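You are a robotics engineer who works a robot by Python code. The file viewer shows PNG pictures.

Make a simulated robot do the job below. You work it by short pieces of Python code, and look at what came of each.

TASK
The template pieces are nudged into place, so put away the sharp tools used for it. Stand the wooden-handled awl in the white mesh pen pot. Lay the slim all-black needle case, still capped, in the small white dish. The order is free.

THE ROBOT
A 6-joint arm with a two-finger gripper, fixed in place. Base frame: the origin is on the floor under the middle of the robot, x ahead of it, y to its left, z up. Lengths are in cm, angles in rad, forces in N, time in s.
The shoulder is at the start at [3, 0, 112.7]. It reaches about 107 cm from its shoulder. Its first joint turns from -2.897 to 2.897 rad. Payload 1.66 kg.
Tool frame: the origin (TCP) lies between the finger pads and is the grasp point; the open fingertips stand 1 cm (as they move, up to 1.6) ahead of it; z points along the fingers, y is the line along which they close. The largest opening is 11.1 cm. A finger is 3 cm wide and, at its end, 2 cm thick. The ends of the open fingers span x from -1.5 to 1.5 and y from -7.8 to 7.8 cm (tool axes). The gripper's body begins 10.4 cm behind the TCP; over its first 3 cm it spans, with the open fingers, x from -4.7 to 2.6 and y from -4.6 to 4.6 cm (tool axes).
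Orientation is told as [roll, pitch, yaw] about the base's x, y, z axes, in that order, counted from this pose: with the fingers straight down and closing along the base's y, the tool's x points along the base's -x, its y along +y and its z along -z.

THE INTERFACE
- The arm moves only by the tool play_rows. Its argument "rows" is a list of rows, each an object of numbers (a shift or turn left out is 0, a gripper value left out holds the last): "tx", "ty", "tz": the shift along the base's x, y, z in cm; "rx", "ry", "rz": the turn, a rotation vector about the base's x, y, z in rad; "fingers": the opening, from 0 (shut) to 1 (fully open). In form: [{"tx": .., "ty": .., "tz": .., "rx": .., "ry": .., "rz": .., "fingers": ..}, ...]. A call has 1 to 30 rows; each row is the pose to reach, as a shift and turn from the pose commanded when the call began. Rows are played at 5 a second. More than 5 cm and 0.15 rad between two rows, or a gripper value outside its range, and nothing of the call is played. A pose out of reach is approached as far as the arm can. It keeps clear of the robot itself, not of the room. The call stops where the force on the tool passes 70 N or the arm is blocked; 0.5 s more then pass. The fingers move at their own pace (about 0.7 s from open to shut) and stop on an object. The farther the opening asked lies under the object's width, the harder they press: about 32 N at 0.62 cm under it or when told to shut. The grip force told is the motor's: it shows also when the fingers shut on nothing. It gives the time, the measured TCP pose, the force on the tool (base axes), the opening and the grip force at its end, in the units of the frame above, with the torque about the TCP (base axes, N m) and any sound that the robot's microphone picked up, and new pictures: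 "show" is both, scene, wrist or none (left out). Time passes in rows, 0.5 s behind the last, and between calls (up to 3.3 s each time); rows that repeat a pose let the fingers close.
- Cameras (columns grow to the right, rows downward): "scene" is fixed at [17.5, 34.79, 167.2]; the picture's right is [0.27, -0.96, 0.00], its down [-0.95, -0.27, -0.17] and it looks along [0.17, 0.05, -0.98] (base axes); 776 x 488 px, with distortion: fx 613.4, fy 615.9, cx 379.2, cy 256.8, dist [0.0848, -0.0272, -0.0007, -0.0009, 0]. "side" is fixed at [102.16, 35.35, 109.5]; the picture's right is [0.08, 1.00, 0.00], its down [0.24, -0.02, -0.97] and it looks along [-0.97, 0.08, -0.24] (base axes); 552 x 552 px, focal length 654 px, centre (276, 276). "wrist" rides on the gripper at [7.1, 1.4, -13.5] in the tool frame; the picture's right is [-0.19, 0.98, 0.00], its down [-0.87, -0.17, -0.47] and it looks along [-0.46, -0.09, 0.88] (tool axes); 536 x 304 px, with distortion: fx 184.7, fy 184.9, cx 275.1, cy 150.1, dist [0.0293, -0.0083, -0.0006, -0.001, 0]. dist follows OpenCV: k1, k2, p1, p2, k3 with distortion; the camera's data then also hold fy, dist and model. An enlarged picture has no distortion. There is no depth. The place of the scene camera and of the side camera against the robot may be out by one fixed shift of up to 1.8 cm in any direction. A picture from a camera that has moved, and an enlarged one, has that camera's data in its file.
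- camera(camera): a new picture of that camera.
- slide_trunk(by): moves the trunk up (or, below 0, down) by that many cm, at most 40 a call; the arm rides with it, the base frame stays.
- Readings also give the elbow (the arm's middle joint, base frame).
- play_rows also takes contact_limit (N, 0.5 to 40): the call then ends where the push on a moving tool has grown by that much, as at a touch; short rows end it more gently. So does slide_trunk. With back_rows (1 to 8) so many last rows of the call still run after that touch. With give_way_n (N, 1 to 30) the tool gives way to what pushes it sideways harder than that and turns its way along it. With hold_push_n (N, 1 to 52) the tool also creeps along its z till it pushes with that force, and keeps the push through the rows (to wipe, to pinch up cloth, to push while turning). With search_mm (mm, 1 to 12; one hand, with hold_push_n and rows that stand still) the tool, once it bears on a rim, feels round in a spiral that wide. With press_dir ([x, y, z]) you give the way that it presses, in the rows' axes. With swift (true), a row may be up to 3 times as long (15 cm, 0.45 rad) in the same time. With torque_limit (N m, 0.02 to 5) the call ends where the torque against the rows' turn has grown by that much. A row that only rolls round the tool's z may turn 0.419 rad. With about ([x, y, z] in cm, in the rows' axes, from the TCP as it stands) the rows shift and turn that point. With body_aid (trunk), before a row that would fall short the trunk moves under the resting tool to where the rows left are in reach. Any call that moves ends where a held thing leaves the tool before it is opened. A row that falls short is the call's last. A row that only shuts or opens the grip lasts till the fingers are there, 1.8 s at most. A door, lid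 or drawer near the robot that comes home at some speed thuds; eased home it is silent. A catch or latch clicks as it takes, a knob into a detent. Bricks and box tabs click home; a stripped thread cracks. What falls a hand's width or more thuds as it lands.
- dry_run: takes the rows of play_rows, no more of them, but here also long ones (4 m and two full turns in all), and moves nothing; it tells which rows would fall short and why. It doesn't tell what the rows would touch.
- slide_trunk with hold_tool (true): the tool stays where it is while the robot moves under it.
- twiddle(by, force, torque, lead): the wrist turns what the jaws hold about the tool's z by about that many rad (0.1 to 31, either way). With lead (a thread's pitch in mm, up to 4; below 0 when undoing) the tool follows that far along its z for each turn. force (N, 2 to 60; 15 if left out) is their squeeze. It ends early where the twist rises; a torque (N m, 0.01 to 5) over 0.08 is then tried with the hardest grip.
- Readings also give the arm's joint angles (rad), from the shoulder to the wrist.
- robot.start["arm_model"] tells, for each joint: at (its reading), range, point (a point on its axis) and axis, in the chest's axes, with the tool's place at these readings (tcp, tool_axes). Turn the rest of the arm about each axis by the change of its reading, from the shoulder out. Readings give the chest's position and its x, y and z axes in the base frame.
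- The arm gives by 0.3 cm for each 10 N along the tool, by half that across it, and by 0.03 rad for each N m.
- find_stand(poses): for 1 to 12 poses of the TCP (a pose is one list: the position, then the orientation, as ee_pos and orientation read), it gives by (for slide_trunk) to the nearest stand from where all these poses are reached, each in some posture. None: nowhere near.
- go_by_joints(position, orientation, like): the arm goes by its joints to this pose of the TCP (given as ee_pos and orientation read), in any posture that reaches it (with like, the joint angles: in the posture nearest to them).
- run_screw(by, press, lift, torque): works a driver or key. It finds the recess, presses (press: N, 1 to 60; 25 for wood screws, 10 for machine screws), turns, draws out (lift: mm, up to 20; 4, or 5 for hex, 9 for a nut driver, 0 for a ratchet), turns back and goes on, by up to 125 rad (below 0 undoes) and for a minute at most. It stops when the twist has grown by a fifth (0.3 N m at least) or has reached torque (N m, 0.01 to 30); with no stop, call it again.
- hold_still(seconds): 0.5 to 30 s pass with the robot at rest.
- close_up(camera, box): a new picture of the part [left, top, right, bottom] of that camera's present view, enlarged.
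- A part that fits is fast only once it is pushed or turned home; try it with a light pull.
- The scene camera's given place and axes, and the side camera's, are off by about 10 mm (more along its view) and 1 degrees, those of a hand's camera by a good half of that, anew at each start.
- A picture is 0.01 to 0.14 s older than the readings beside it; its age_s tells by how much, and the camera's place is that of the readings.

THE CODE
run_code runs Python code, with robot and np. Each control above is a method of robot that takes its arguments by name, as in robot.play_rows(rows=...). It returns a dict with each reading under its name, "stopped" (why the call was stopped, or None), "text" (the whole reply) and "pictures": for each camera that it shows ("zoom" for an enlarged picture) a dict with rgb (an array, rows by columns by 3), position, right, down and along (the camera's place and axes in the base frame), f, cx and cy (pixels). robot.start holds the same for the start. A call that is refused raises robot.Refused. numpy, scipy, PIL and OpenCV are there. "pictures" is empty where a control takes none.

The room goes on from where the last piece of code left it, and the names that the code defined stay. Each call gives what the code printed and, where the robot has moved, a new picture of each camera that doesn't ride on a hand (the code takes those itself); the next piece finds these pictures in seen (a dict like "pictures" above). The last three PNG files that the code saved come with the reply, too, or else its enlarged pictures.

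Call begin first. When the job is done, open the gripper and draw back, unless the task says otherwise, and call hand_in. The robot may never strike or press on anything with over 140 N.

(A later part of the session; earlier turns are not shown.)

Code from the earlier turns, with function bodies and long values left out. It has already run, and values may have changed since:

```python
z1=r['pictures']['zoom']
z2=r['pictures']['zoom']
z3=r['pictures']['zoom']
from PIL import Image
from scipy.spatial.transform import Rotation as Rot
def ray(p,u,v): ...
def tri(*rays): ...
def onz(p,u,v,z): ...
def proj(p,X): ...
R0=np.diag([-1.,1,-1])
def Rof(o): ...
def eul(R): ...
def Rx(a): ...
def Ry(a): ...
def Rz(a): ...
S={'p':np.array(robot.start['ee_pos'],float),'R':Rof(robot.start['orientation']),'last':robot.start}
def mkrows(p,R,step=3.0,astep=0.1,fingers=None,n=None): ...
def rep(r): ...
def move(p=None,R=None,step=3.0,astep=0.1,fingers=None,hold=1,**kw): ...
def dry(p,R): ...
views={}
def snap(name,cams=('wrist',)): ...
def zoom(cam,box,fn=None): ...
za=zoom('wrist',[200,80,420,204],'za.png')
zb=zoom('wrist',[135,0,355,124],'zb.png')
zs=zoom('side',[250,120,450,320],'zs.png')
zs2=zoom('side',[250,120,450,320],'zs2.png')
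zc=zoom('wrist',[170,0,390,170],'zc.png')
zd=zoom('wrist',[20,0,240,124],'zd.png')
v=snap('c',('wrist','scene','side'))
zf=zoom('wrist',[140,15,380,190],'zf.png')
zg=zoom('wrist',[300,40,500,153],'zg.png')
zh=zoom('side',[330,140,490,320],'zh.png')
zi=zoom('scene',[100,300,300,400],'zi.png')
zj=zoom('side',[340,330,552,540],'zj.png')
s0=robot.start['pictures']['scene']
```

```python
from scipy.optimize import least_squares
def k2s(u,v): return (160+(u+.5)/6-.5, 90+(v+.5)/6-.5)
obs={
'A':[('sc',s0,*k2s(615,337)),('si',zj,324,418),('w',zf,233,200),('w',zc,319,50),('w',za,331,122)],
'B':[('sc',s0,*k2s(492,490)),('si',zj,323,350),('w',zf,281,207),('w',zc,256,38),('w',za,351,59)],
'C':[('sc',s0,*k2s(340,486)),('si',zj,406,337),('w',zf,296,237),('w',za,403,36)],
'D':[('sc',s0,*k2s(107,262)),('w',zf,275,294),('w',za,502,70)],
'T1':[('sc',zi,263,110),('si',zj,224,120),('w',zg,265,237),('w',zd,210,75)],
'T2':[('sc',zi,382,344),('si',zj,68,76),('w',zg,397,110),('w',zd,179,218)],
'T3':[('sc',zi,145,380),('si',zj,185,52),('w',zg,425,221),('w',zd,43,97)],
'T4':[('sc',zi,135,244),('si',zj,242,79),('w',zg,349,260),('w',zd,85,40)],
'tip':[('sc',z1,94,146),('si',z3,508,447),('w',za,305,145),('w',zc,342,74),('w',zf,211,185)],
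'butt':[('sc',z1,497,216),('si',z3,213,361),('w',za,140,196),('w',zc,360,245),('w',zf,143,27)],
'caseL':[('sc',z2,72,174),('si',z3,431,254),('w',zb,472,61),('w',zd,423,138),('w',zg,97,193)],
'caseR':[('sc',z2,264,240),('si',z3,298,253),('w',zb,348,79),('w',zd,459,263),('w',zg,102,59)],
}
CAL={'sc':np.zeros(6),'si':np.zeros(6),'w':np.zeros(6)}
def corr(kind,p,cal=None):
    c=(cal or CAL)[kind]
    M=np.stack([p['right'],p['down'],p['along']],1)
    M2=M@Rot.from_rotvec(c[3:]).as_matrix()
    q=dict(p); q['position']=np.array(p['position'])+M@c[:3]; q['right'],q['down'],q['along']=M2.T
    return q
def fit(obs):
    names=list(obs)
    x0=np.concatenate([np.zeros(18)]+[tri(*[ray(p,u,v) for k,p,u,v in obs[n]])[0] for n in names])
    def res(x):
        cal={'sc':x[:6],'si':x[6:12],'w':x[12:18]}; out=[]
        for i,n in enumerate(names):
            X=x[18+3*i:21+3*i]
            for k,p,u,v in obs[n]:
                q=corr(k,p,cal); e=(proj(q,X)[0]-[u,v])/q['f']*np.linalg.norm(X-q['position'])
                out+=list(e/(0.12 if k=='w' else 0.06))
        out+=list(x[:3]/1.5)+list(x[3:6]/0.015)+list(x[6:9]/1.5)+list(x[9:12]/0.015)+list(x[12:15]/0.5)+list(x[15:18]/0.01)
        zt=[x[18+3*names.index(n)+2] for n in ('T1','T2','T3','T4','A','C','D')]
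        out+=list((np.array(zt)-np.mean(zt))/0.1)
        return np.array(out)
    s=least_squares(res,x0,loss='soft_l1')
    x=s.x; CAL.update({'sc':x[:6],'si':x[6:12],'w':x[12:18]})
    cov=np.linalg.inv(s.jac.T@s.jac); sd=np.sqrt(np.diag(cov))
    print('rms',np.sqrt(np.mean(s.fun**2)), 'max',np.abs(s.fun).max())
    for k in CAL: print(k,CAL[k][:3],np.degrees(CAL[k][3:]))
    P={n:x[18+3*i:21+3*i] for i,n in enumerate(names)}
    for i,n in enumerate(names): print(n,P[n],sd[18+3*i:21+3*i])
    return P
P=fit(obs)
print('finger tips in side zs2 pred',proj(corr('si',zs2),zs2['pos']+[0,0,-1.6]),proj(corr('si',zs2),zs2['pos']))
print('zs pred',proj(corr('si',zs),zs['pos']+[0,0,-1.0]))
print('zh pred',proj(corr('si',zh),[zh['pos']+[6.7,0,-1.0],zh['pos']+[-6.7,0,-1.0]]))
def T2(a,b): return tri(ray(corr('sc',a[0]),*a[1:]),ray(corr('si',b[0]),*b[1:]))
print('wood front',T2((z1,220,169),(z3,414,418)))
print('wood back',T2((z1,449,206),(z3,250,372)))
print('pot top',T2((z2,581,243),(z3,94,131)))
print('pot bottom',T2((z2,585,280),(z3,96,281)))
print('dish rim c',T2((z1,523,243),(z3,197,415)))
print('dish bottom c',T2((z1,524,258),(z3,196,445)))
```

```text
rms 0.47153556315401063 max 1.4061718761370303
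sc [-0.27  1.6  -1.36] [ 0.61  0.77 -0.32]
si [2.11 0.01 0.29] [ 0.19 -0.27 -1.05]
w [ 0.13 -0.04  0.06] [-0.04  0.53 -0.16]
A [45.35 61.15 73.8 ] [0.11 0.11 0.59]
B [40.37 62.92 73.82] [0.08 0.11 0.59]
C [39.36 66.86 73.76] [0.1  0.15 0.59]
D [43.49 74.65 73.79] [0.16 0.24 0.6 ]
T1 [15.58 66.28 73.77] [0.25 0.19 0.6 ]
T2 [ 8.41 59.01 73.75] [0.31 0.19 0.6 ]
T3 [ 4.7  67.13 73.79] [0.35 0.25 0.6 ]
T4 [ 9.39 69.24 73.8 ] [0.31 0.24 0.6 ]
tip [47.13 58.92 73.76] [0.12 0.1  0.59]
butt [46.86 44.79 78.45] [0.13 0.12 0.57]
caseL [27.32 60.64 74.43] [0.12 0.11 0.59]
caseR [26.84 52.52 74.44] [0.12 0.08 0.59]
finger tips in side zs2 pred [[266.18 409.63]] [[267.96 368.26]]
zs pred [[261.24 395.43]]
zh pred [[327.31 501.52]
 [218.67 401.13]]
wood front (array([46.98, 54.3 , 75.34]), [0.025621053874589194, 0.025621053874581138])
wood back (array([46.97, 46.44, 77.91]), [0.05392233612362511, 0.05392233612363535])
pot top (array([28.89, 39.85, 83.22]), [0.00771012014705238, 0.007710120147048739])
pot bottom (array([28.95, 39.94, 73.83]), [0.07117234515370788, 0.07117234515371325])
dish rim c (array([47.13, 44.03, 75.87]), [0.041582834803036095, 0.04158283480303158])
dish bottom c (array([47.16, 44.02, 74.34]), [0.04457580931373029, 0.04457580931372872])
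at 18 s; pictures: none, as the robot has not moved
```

```python
Rp=Rz(np.pi/2)@R0
move([37,55,82],Rp,fingers=0.135,hold=3)
move([37,55,78],Rp,step=1.5,hold=1,contact_limit=4)
r=move([37,55,74.5],Rp,step=0.15,hold=0,contact_limit=2.5)
print(r['text'])
zt=zoom('side',[340,370,480,480],'zt.png')
```

```text
t 19.2 pos [37.51, 55.02, 81.7] ori [0.002, 0.001, 1.568] F [-0.2, 0.4, -0.1] M [0.0, 0.04, 0.0] gap 1.51 gf 2.2 stop None
t 21.2 pos [37.12, 55.09, 77.9] ori [0.002, 0.001, 1.568] F [-0.4, -1.3, 0.9] M [-0.02, 0.0, -0.01] gap 1.51 gf 2.4 stop None
t 25.6 pos [37.23, 55.07, 75.32] ori [0.002, 0.001, 1.568] F [0.1, 0.8, 0.4] M [0.02, -0.04, 0.0] gap 1.51 gf 2.3 stop stopped in row 19: the force on the tool changed by as much as was asked; the commanded pose now lies on the row's line, as far along as the tool got
time: 25.6
ee_pos: [37.23, 55.07, 75.32]
orientation: [0.002, 0.001, 1.568]
ft_force: [0.1, 0.8, 0.4]
moment: [0.02, -0.04, 0.0]
finger_gap: 1.51
gripper_force: 2.3
joint angles: [-1.016, 1.15, 0.0, 2.499, 0.0, 1.571, -0.553]
elbow: [21.12, 29.22, 127.9]
joints allow a turn about the tool's z of: [3.491, -2.443]
trunk travel left (down, up): [-12.5, 46.5]
chest position: [-0.03, -0.01, 112.74]
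chest axes: [[1.0, 0.0, 0.0], [0.0, 1.0, 0.0], [0.0, 0.0, 1.0]]
stopped in row 19: the force on the tool changed by as much as was asked; the commanded pose now lies on the row's line, as far along as the tool got
at 26 s; pictures: scene, side, zt.png
```

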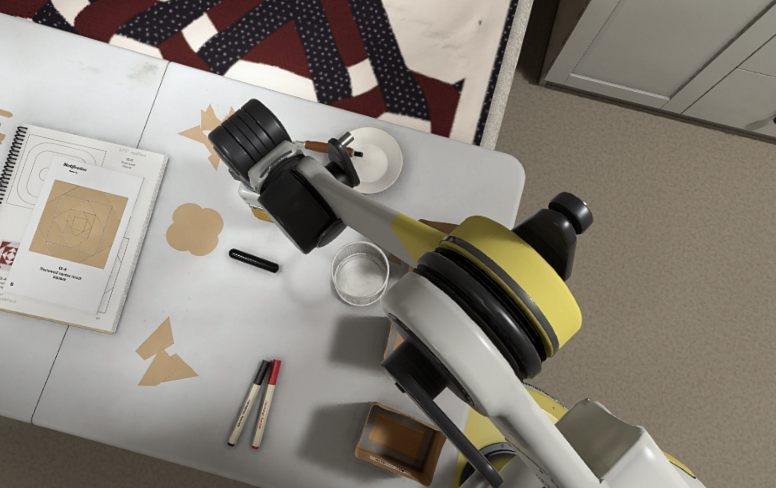

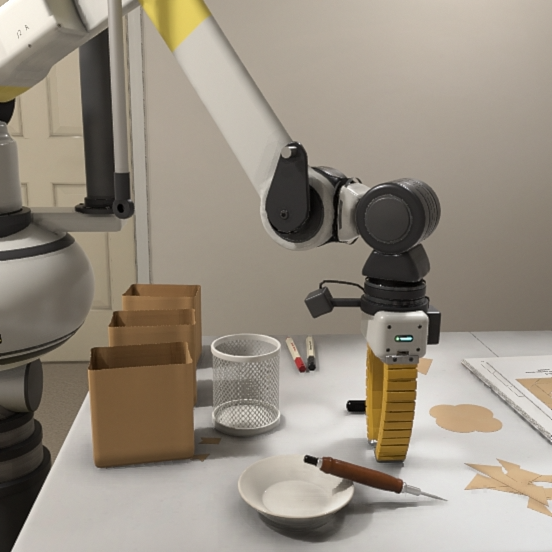

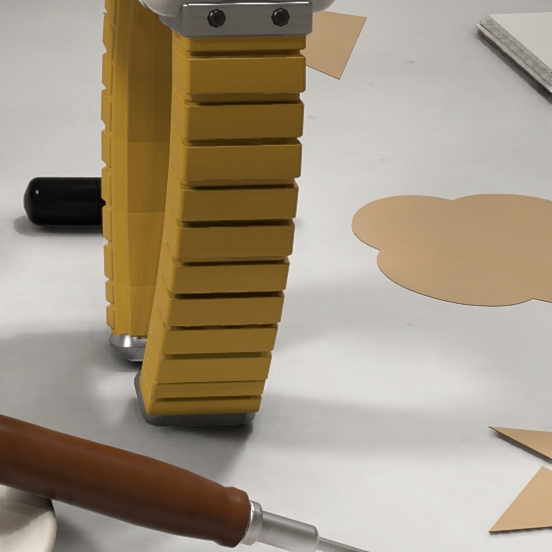

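```python
S['p']=np.array([37,55,75.35]);S['R']=Rp
for dz in (0.1,0.1,0.1):
    r=move(S['p']-[0,0,dz],Rp,hold=4,contact_limit=6)
    if r['ft_force'][2]>3 or r['stopped']: break
```

```text
t 26.6 pos [37.22, 55.07, 75.32] ori [0.002, 0.001, 1.568] F [1.0, 1.1, 0.9] M [-0.02, 0.03, -0.02] gap 1.51 gf 2.6 stop stopped in row 3: the force on the tool changed by as much as was asked; the commanded pose now lies on the row's line, as far along as the tool got
at 27 s; pictures: scene, side
```

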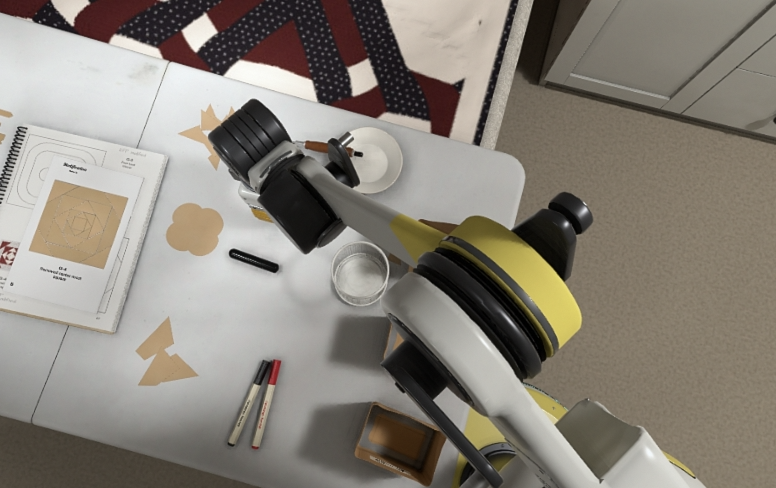

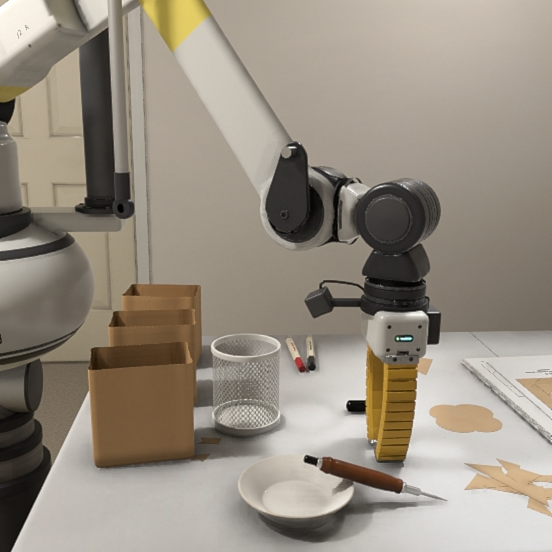

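```python
print('zt pred',proj(corr('si',zt),[zt['pos']+[0,0,-1.55],zt['pos']+[2,0,-1.55],zt['pos']+[2,1.5,-1.55],zt['pos']+[2,-1.5,-1.55]]))
S['R']=Rp
move(S['p']+[0,0,4],Rp,step=1.5,hold=3)
v=snap('d')
Image.fromarray(v['wrist']['rgb']).resize((1608,912),Image.LANCZOS).save('w.png')
zl=zoom('wrist',[60,0,290,200],'zl.png')
zm=zoom('wrist',[290,40,536,200],'zm.png')
```

```text
zt pred [[177.81 378.19]
 [195.07 414.27]
 [248.86 413.02]
 [141.11 415.54]]
t 27.9 pos [37.08, 55.25, 79.31] ori [0.002, 0.001, 1.568] F [0.3, 0.5, 0.8] M [0.03, -0.01, -0.02] gap 1.51 gf 2.5 stop None
at 28 s; pictures: scene, side, w.png, zl.png, zm.png
```

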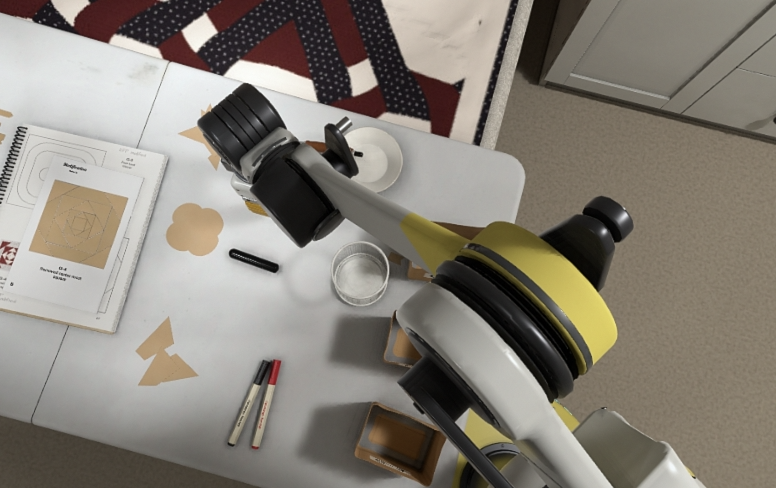

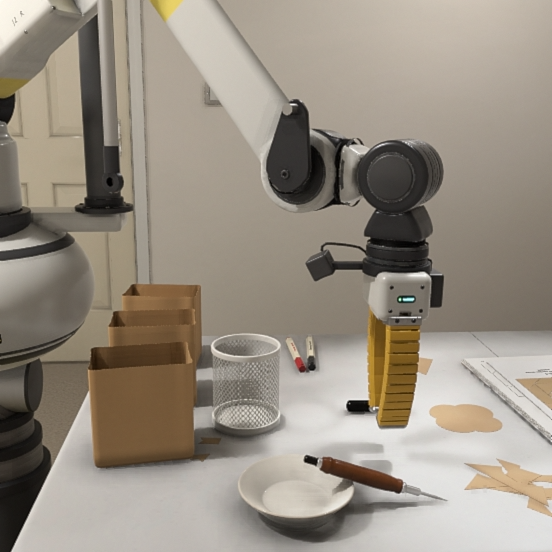

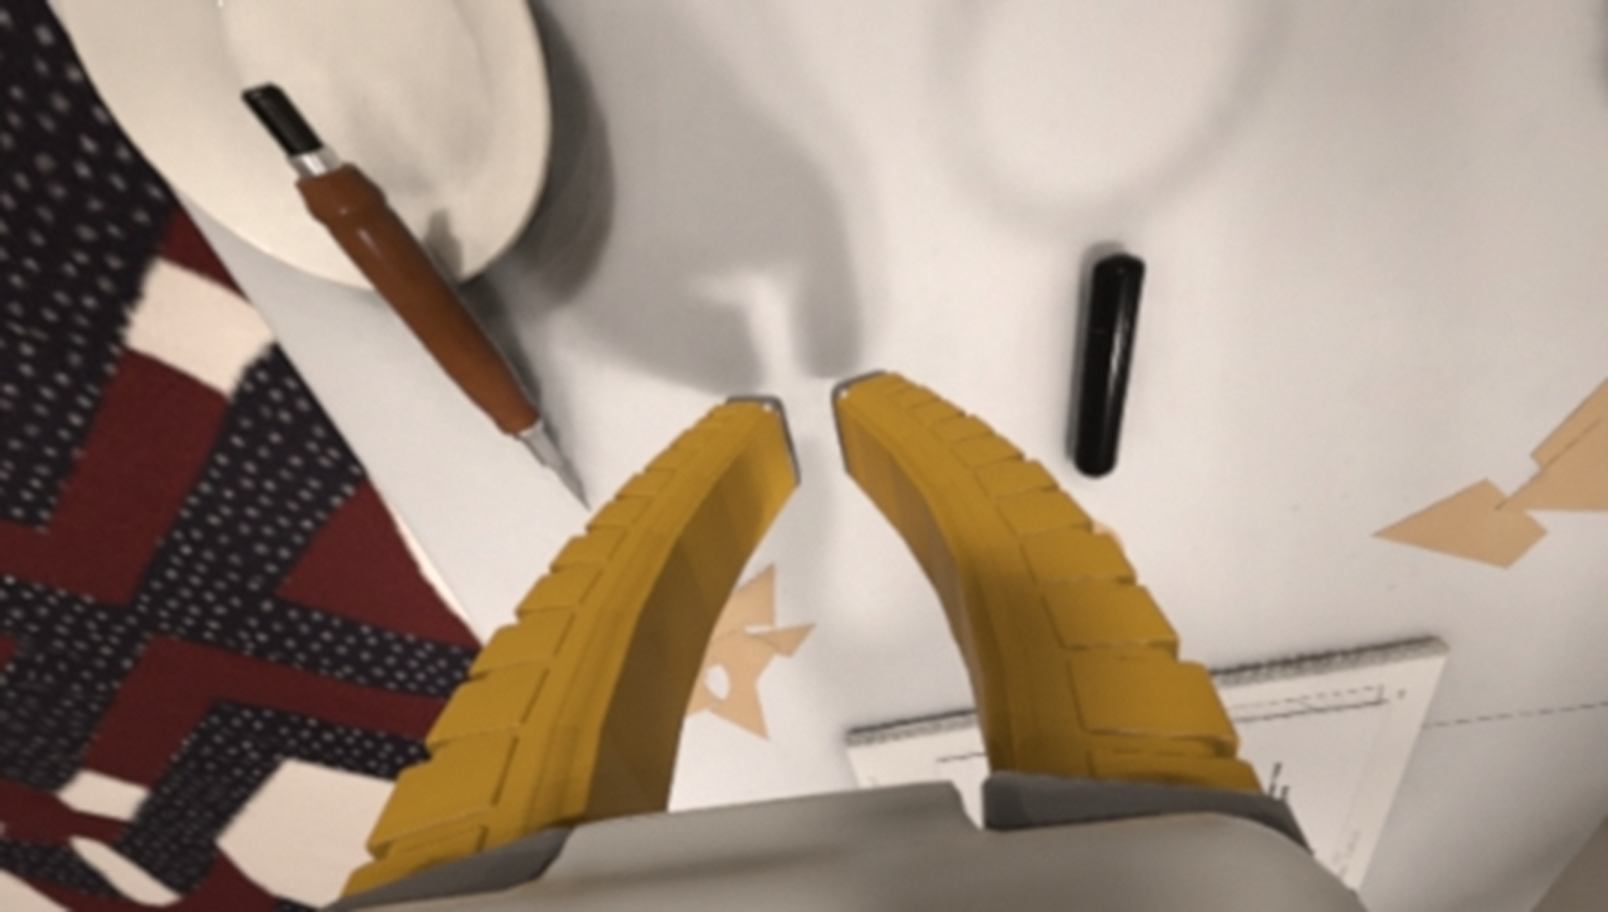

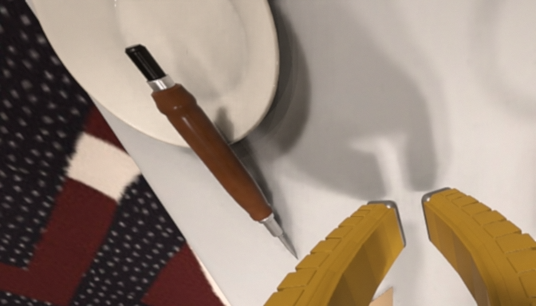

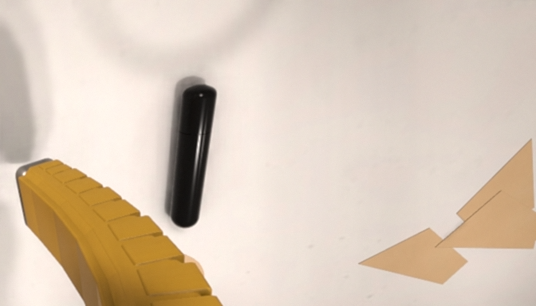

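```python
wd=views['d']['wrist']
def w3(u,v): return ((u+.5)/3-.5,(v+.5)/3-.5)
obs['tip'].append(('w',zl,299,260)); obs['butt'].append(('w',zl,133,47))
obs['T1'].append(('w',zm,358,264)); obs['T4'].append(('w',zm,443,284)); obs['T2'].append(('w',zm,531,138))
obs['B'].append(('w',wd,*w3(775,562))); obs['C'].append(('w',wd,*w3(817,624))); obs['D'].append(('w',wd,*w3(768,741)))
obs['caseL'].append(('w',zm,184,226)); obs['caseR'].append(('w',zm,201,86))
P=fit(obs)
for n,a,b in [('wf',(z1,220,169),(z3,414,418)),('wb',(z1,449,206),(z3,250,372)),('pot top',(z2,581,243),(z3,94,131)),('pot bot',(z2,585,280),(z3,96,281)),('dish',(z1,523,243),(z3,197,415)),('dishb',(z1,524,258),(z3,196,445))]:
    P[n]=T2(a,b)[0]; print(n,P[n])
q=corr('sc',z1)
print('dish dia',np.linalg.norm(onz(q,355,240,P['dish'][2])-onz(q,691,246,P['dish'][2])), 'flat',np.linalg.norm(onz(q,429,255,74.2)-onz(q,620,260,74.2)))
print('handle dia',np.linalg.norm(onz(q,339,164,77)-onz(q,331,214,77)))
q=corr('sc',z2)
print('pot dia',np.linalg.norm(onz(q,467,240,P['pot top'][2])-onz(q,695,246,P['pot top'][2])))
print('case dia',np.linalg.norm(onz(q,175,189,74.5)-onz(q,162,226,74.5)))
a=P['tip']-P['butt']; print('awl len',np.linalg.norm(a),'incl',np.degrees(np.arcsin(-a[2]/np.linalg.norm(a))),'az',np.degrees(np.arctan2(a[1],a[0])))
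print('fingertip pred zs2',proj(corr('si',zs2),zs2['pos']+[0,0,-1.55]))
for lean in (0.5,0.6,0.7,0.8):
  for yawadd in (0,0.5,1.0,1.57,2.2,-0.5,-1.0,-1.57):
    R=Rz(yawadd)@Rx(-lean)@Rp
    print(lean,yawadd,R[:,2],dry([29,40,86],R)[:70])
```

```text
rms 0.5108826480453527 max 1.5013869530254575
sc [-0.43  1.37 -0.7 ] [ 0.6   0.79 -0.35]
si [ 2.25 -0.3   1.05] [ 0.11 -0.27 -1.04]
w [ 0.23 -0.15 -0.  ] [-0.36  0.42 -0.19]
A [45.27 61.07 74.26] [0.08 0.07 0.49]
B [40.36 62.81 74.28] [0.08 0.06 0.49]
C [39.35 66.72 74.21] [0.1  0.07 0.49]
D [43.44 74.42 74.25] [0.15 0.12 0.49]
T1 [15.85 66.15 74.2 ] [0.12 0.15 0.48]
T2 [ 8.77 58.96 74.14] [0.12 0.19 0.48]
T3 [ 5.09 66.99 74.21] [0.15 0.22 0.49]
T4 [ 9.72 69.07 74.21] [0.14 0.19 0.49]
tip [47.03 58.87 74.23] [0.07 0.08 0.49]
butt [46.78 44.9  78.88] [0.09 0.09 0.48]
caseL [27.46 60.57 74.86] [0.07 0.08 0.48]
caseR [26.99 52.54 74.88] [0.07 0.08 0.49]
wf [46.89 54.31 75.79]
wb [46.88 46.53 78.34]
pot top [29.02 40.02 83.56]
pot bot [29.08 40.11 74.28]
dish [47.04 44.16 76.33]
dishb [47.07 44.14 74.81]
dish dia 10.776979004700875 flat 6.2641841163857315
handle dia 1.6960248540511305
pot dia 8.114553248954378
case dia 1.5522745729040421
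awl len 14.720332809665111 incl 18.403059439379664 az 88.96317015055487
fingertip pred zs2 [[264.5  413.76]]
0.5 0 [ 0.   -0.48 -0.88] every row is in reach
0.5 0.5 [ 0.23 -0.42 -0.88] every row is in reach
0.5 1.0 [ 0.4  -0.26 -0.88] every row is in reach
0.5 1.57 [ 0.48 -0.   -0.88] every row is in reach
0.5 2.2 [ 0.39  0.28 -0.88] would fall short: row 11, 12 (row 11: joint 3 at its end (1 is at the 
0.5 -0.5 [-0.23 -0.42 -0.88] would fall short: row 4 (row 4: joint 5 at its end (1 is at the should
0.5 -1.0 [-0.4  -0.26 -0.88] every row is in reach
0.5 -1.57 [-0.48 -0.   -0.88] every row is in reach
0.6 0 [ 0.   -0.56 -0.83] would fall short: row 4 (row 4: joint 5 at its end (1 is at the should
0.6 0.5 [ 0.27 -0.5  -0.83] every row is in reach
0.6 1.0 [ 0.48 -0.31 -0.83] every row is in reach
0.6 1.57 [ 0.56 -0.   -0.83] would fall short: row 9 (row 9: joint 3 at its end (1 is at the should
0.6 2.2 [ 0.46  0.33 -0.83] would fall short: row 10, 11, 12 (row 10: joint 3 at its end (1 is at 
0.6 -0.5 [-0.27 -0.5  -0.83] would fall short: row 4 (row 4: joint 5 at its end (1 is at the should
0.6 -1.0 [-0.48 -0.31 -0.83] would fall short: row 5, 6 (row 5: joint 5 at its end (1 is at the sho
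0.6 -1.57 [-0.56 -0.   -0.83] every row is in reach
0.7 0 [ 0.   -0.64 -0.76] would fall short: row 4 (row 4: joint 5 at its end (1 is at the should
0.7 0.5 [ 0.31 -0.57 -0.76] every row is in reach
0.7 1.0 [ 0.54 -0.35 -0.76] every row is in reach
0.7 1.57 [ 0.64 -0.   -0.76] would fall short: row 9 (row 9: joint 3 at its end (1 is at the should
0.7 2.2 [ 0.52  0.38 -0.76] would fall short: row 9, 10, 11, 12 (row 9: joint 3 at its end (1 is a
0.7 -0.5 [-0.31 -0.57 -0.76] would fall short: row 4, 5 (row 4: joint 5 at its end (1 is at the sho
0.7 -1.0 [-0.54 -0.35 -0.76] would fall short: row 5, 6, 7 (row 5: joint 5 at its end (1 is at the 
0.7 -1.57 [-0.64 -0.   -0.76] would fall short: row 9 (row 9: joint 5 at its end (1 is at the should
0.8 0 [ 0.   -0.72 -0.7 ] would fall short: row 3, 4 (row 3: joint 5 at its end (1 is at the sho
0.8 0.5 [ 0.34 -0.63 -0.7 ] would fall short: row 5 (row 5: joint 5 at its end (1 is at the should
0.8 1.0 [ 0.6  -0.39 -0.7 ] every row is in reach
0.8 1.57 [ 0.72 -0.   -0.7 ] would fall short: row 8, 9 (row 8: joint 3 at its end (1 is at the sho
0.8 2.2 [ 0.58  0.42 -0.7 ] would fall short: row 8, 9, 10, 11, 12 (row 8: joint 3 at its end (1 i
0.8 -0.5 [-0.34 -0.63 -0.7 ] would fall short: row 4, 5 (row 4: joint 5 at its end (1 is at the sho
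0.8 -1.0 [-0.6  -0.39 -0.7 ] would fall short: row 5, 6, 7 (row 5: joint 5 at its end (1 is at the 
0.8 -1.57 [-0.72 -0.   -0.7 ] would fall short: row 7, 8, 9 (row 7: joint 5 at its end (1 is at the
at 28 s; pictures: scene, side
```

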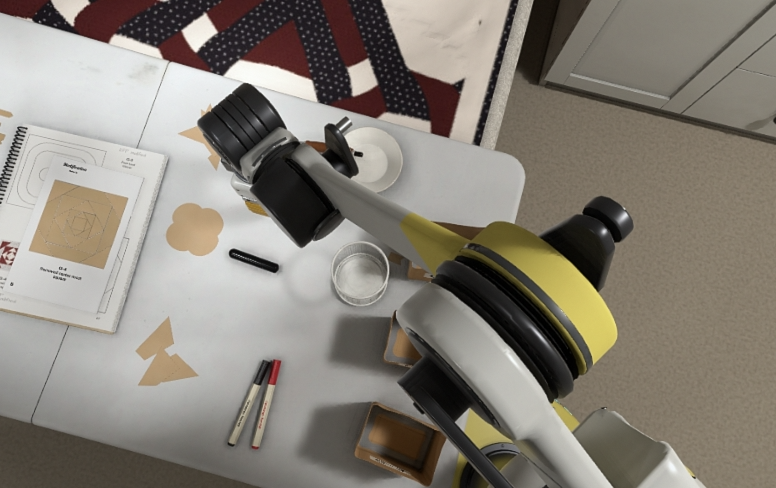

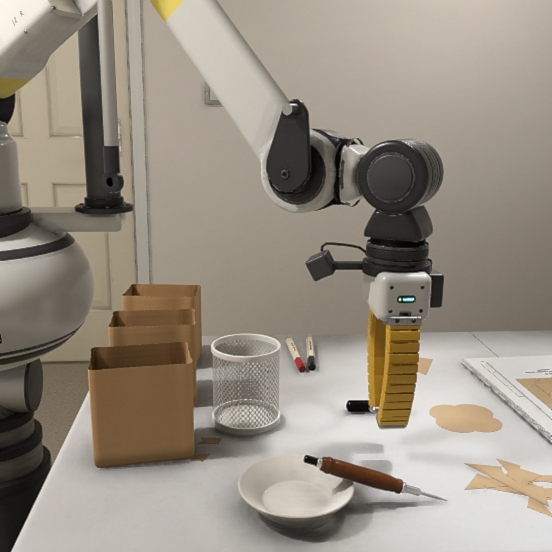

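```python
ZT=73.8; dzm=ZT-74.21
def goto(p,R,tol=0.08,**kw):
    r=move(p,R,**kw)
    if r['stopped']: return r
    e=np.array(p)-np.array(r['ee_pos'])
    return r
al=np.radians(20)
Rg=Rz(np.radians(-1))@Rx(al)@Rp
axis_pt=np.array([46.88,47.4,77.64])
pg=axis_pt-0.5*Rg[:,2]
print(pg,Rg)
move([38,54,87],Rp,fingers=0.29,hold=0)
move(pg-6*Rg[:,2]+[-0.12,0,0],Rg,fingers=0.29,hold=3)
v=snap('e')
Image.fromarray(v['wrist']['rgb']).resize((1608,912),Image.LANCZOS).save('w.png')
zn=zoom('wrist',[190,60,350,200],'zn.png')
zo=zoom('side',[220,350,460,552],'zo.png')
print(proj(corr('w',zn),[P['tip'],P['butt']]))
```

```text
[46.88 47.23 78.11] [[-0.02 -1.    0.01]
 [-0.94  0.02  0.34]
 [-0.34  0.   -0.94]]
t 29.0 pos [37.96, 54.17, 87.23] ori [0.002, 0.001, 1.57] F [0.4, 0.6, -0.4] M [-0.05, -0.01, -0.01] gap 3.29 gf 2.1 stop None
t 30.7 pos [46.7, 45.44, 83.9] ori [0.0, -0.35, 1.548] F [1.0, 0.5, 0.3] M [-0.01, -0.01, 0.02] gap 3.29 gf 2.1 stop None
[[294.39 218.21]
 [258.46 110.26]]
at 31 s; pictures: scene, side, w.png, zn.png, zo.png
```

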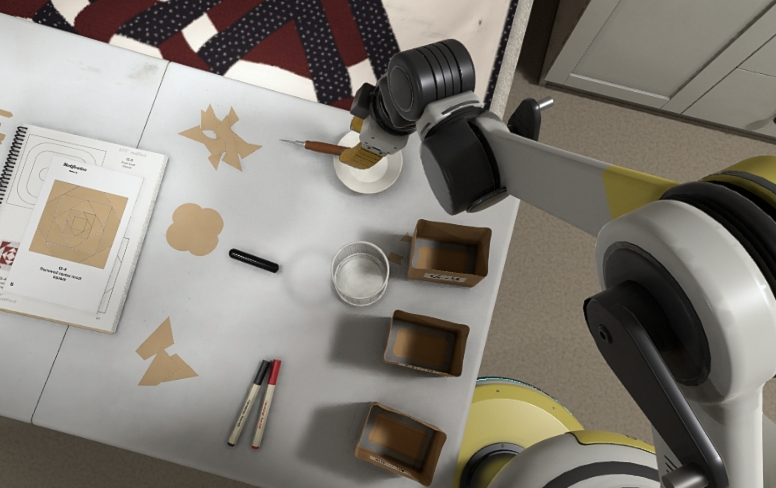

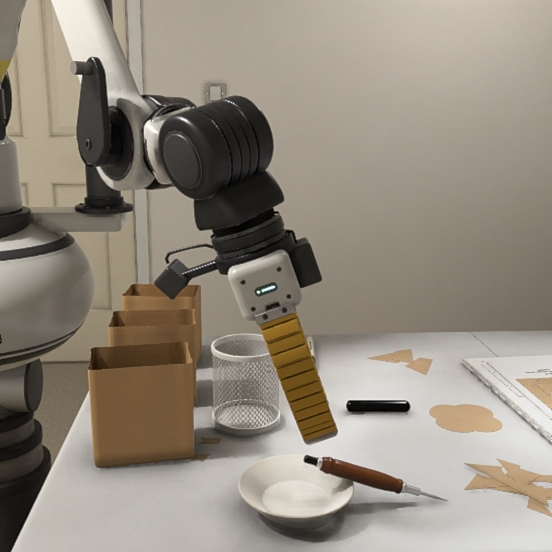

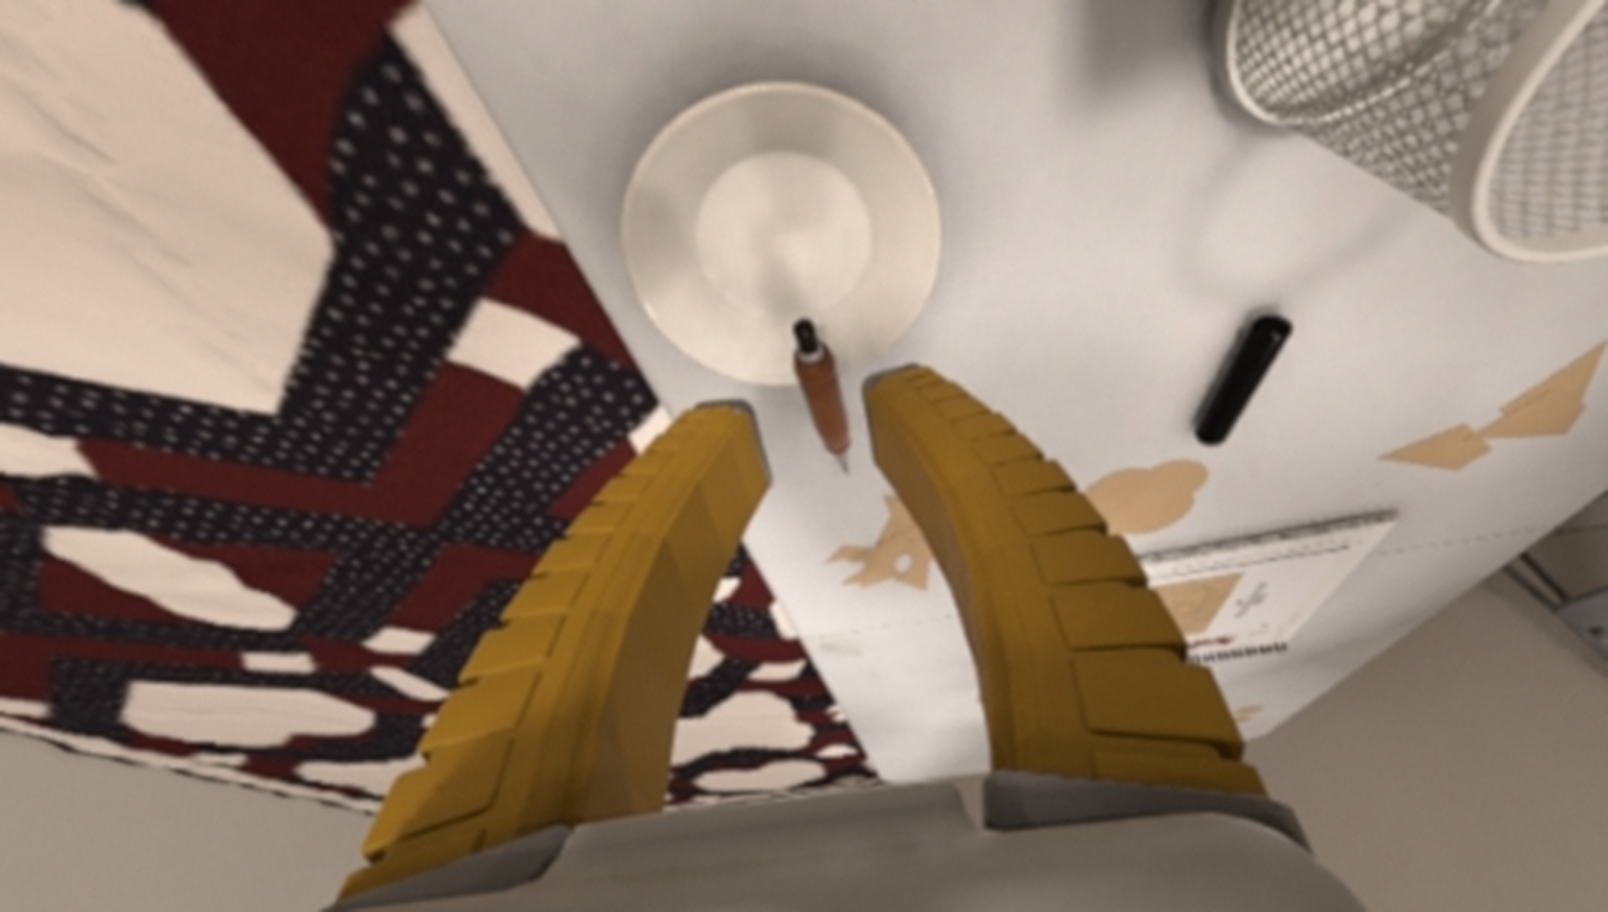

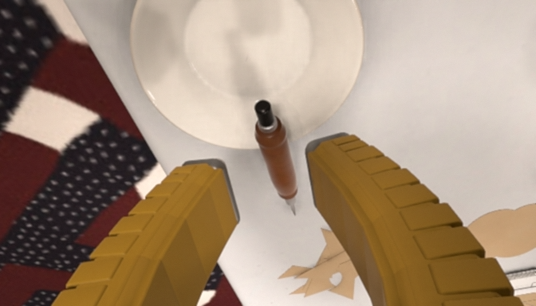

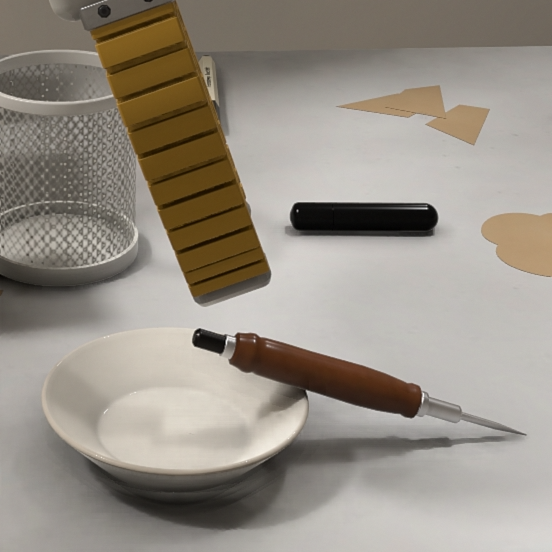

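```python
def rel(p,R=None,**kw):
    # move so that the *measured* pose gets to p
    off=np.array(S['last']['ee_pos'])-S['p']
    return move(np.array(p)-off,R,**kw)
pg2=pg+[-0.06,0.1,0]
rel(pg2-2.5*Rg[:,2],Rg,step=1.0,hold=2,contact_limit=4)
r=rel(pg2,Rg,step=0.4,hold=2,contact_limit=3)
zn2=zoom('wrist',[210,80,330,190],'zn.png')
zo2=zoom('side',[230,400,460,552],'zo.png')
zp2=zoom('scene',[270,110,420,210],'zp.png')
```

```text
t 32.6 pos [46.84, 46.21, 80.39] ori [0.0, -0.35, 1.548] F [-0.4, 0.8, -0.4] M [-0.02, 0.0, -0.02] gap 3.29 gf 2.1 stop None
t 34.8 pos [46.79, 47.41, 77.93] ori [0.0, -0.348, 1.548] F [0.5, -0.1, 0.8] M [-0.02, 0.0, 0.01] gap 3.29 gf 2.4 stop None
at 35 s; pictures: scene, side, zn.png, zo.png, zp.png
```

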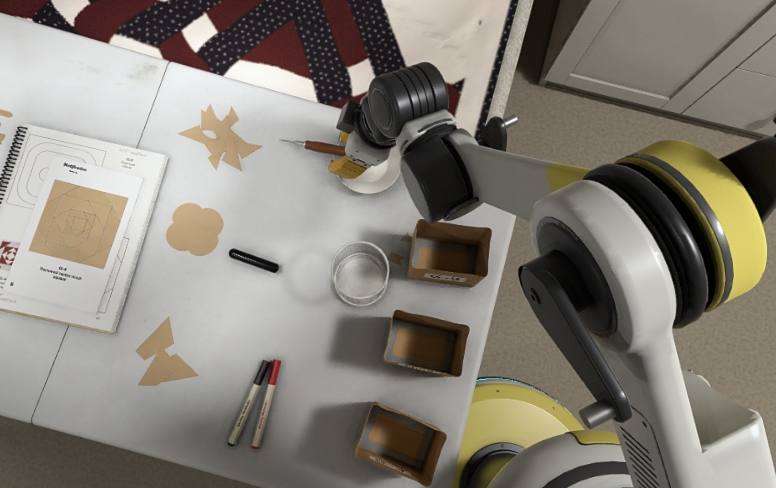

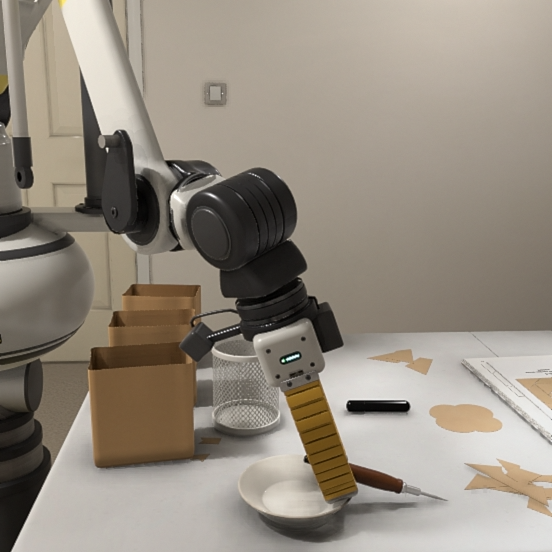

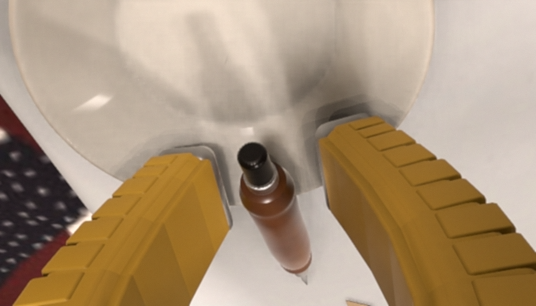

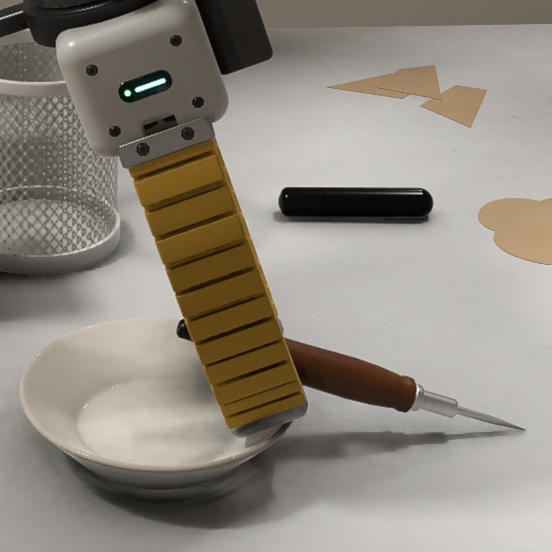

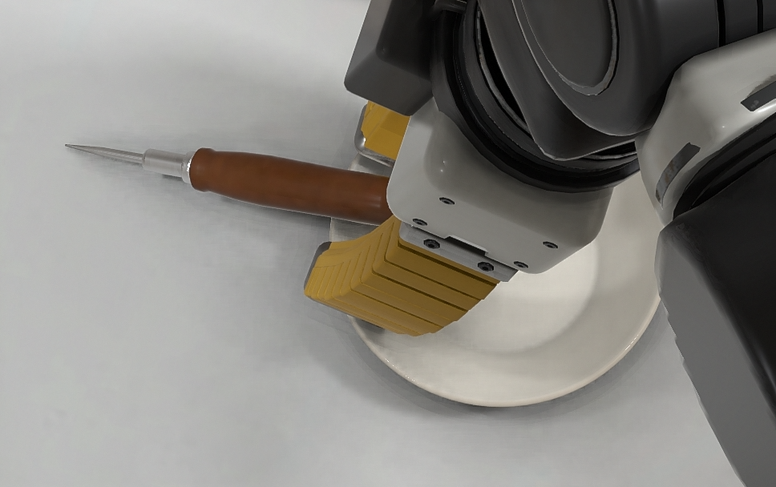

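```python
move(S['p']+[0.12,0,0.05],Rg,hold=1)
r=robot.play_rows(rows=[{'fingers':0.22},{'fingers':0.22},{'fingers':0.17},{'fingers':0.17},{'fingers':0.13},{'fingers':0.13},{'fingers':0.08},{'fingers':0.08},{'fingers':0.08}]);S['last']=r;rep(r)
zn3=zoom('wrist',[210,80,330,190],'zn.png')
zo3=zoom('side',[230,400,460,552],'zo.png')
zp3=zoom('scene',[270,110,420,210],'zp.png')
```

```text
t 35.3 pos [46.93, 47.46, 78.08] ori [0.0, -0.348, 1.548] F [0.5, 0.4, 0.6] M [-0.05, -0.01, 0.05] gap 3.29 gf 2.2 stop None
t 38.3 pos [46.95, 47.41, 78.13] ori [0.001, -0.35, 1.548] F [0.3, 0.1, 1.1] M [0.01, -0.01, 0.0] gap 1.35 gf 17.9 stop None
at 38 s; pictures: scene, side, zn.png, zo.png, zp.png
```

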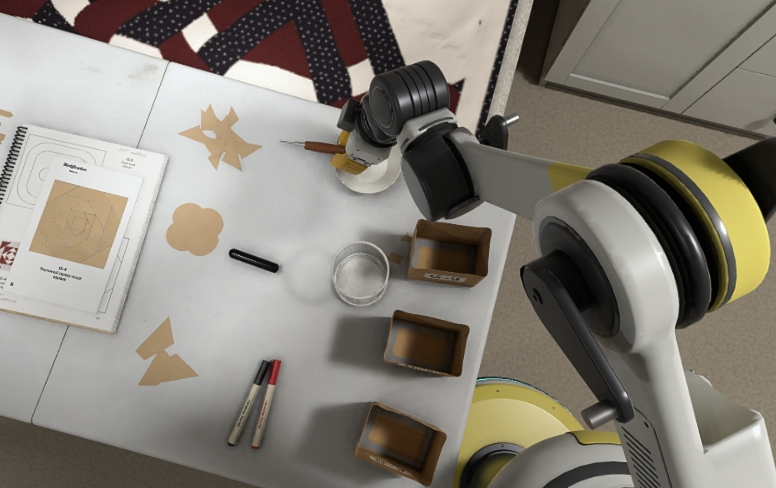

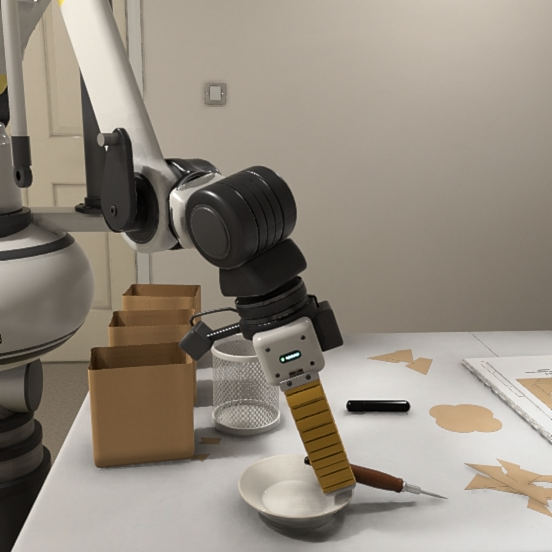

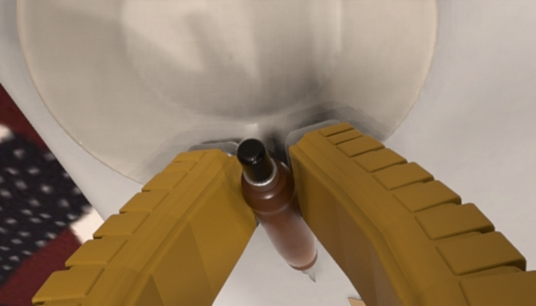

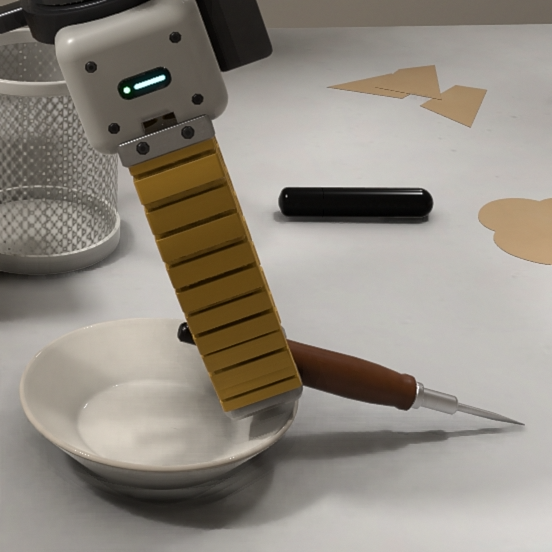

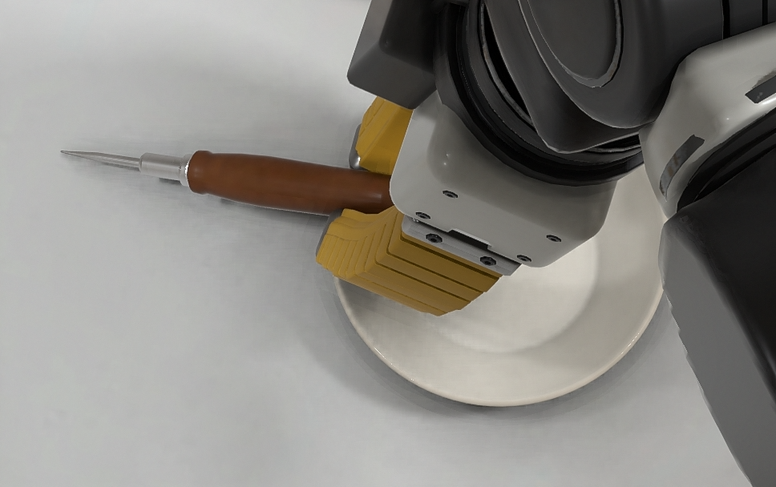

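```python
r=robot.play_rows(rows=[{'fingers':0.045}]*3);S['last']=r;rep(r)
move(S['p']+[0,0,2],Rg,step=0.5,hold=1)
move(S['p']+[0,0,5],Rg,step=1.0,hold=3)
zn4=zoom('wrist',[210,80,330,190],'zn.png')
zo4=zoom('side',[230,330,460,552],'zo.png')
zp4=zoom('scene',[250,100,420,210],'zp.png')
```

```text
t 39.4 pos [46.95, 47.42, 78.1] ori [0.0, -0.351, 1.548] F [0.8, 0.3, 0.7] M [0.0, -0.03, 0.05] gap 1.21 gf 25.3 stop None
t 40.6 pos [46.88, 47.24, 80.06] ori [0.0, -0.351, 1.548] F [0.2, 0.3, -0.5] M [-0.03, -0.01, 0.02] gap 1.16 gf 25.2 stop None
t 42.3 pos [46.94, 47.57, 85.08] ori [0.0, -0.351, 1.548] F [0.7, 0.4, -0.3] M [-0.05, 0.02, -0.01] gap 1.16 gf 25.7 stop None
at 42 s; pictures: scene, side, zn.png, zo.png, zp.png
```

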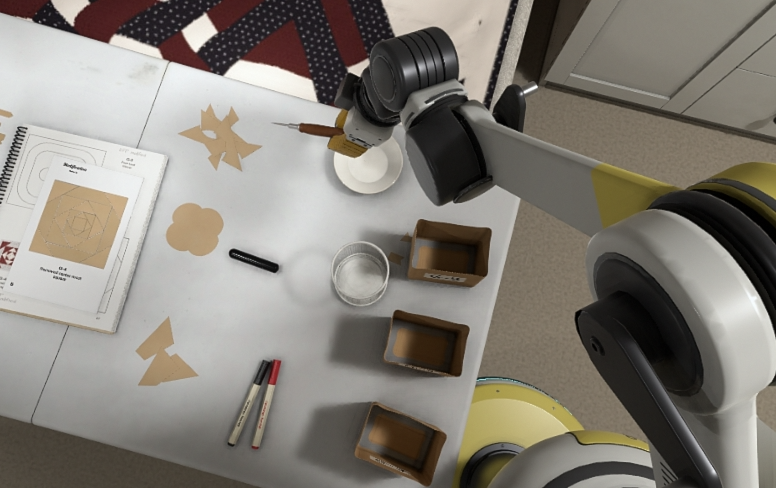

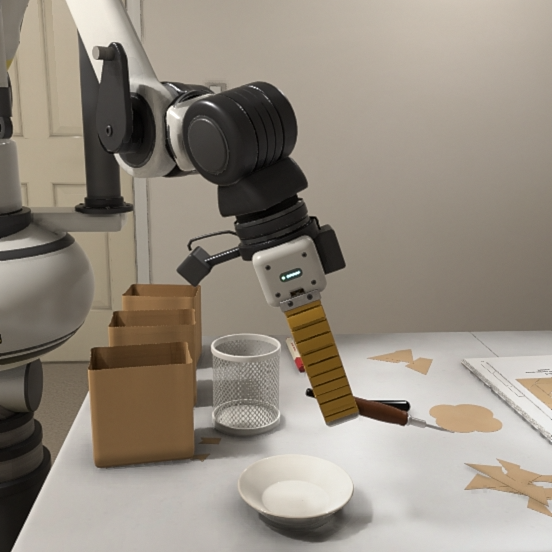

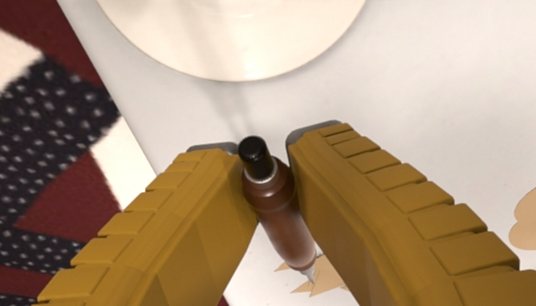

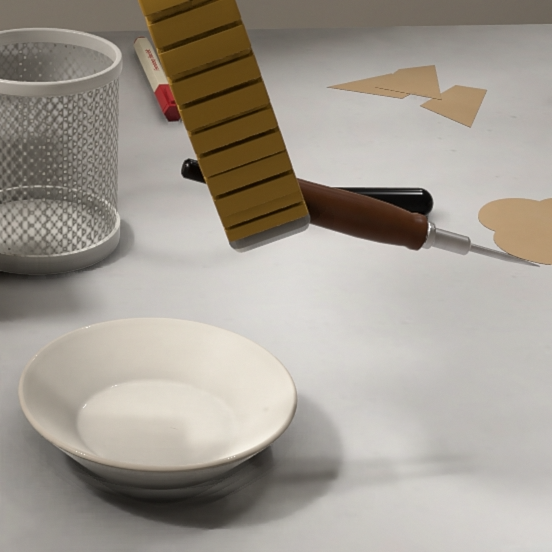

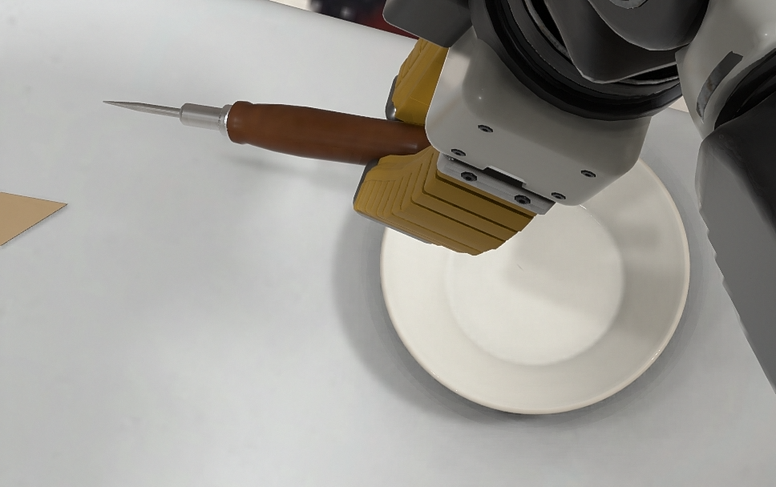

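```python
tipw,e=T2((zp4,103,101),(zo4,541,266)); print(tipw,e)
wf,e=T2((zp4,230,122),(zo4,428,236)); print(wf,e)
tipw=tipw+[0,0,dzm]; wf=wf+[0,0,dzm]
Rm=Rof(S['last']['orientation']); pm=np.array(S['last']['ee_pos'])
tip_t=Rm.T@(tipw-pm); print('tip tool',tip_t,'wf tool',Rm.T@(wf-pm))
bt=onz(corr('si',zo4),181,168,80); o,d=ray(corr('si',zo4),181,168); bt=o+d*(46.93-o[0])/d[0]+[0,0,dzm]
print('butt',bt,Rm.T@(bt-pm))
ax_t=Rm.T@(tipw-bt); print(np.linalg.norm(ax_t)); ax_t/=np.linalg.norm(ax_t); print(ax_t,np.degrees(np.arccos(ax_t[2])))
ang=np.arccos(ax_t[2])
pot=np.array([29.05,40.06,ZT])
def Rplace(beta,yawadd): return Rz(yawadd)@Rx(-(ang-beta))@Rp
for yawadd in (0.7,0.85,1.0,1.15):
  for beta in (0.1,0.2,0.3):
    R=Rplace(beta,yawadd)
    poses=[list(pot+[0,0,h]-R@tip_t)+list(eul(R)) for h in (0.3,6,13,16)]
    fs=robot.find_stand(poses=[[float(x) for x in p] for p in poses])
    print(yawadd,beta,R@ax_t,fs['text'][:150].replace('\n',' | '))
```

```text
[46.86 59.01 81.22] [0.017165981059898323, 0.017165981059906816]
[46.85 54.44 82.57] [0.027344930990300217, 0.02734493099028974]
tip tool [-9.27  0.34  7.94] wf tool [-5.44  0.25  5.1 ]
butt [46.93 44.81 85.17] [ 2.56 -0.05 -1.04]
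14.857006201328943
[-0.8   0.03  0.6 ] 52.8152377619889
0.7 0.1 [-0.08  0.06 -0.99] by: 0.0
0.7 0.2 [-0.15  0.13 -0.98] by: 0.0
0.7 0.3 [-0.21  0.21 -0.96] by: 0.0
0.85 0.1 [-0.09  0.05 -0.99] by: 0.0
0.85 0.2 [-0.17  0.11 -0.98] by: 0.0
0.85 0.3 [-0.24  0.17 -0.96] by: 0.0
1.0 0.1 [-0.1   0.03 -0.99] by: None
1.0 0.2 [-0.18  0.08 -0.98] by: None
1.0 0.3 [-0.26  0.14 -0.96] by: 0.0
1.15 0.1 [-0.1   0.02 -0.99] by: None
1.15 0.2 [-0.19  0.06 -0.98] by: None
1.15 0.3 [-0.28  0.1  -0.96] by: None
at 42 s; pictures: scene, side
```

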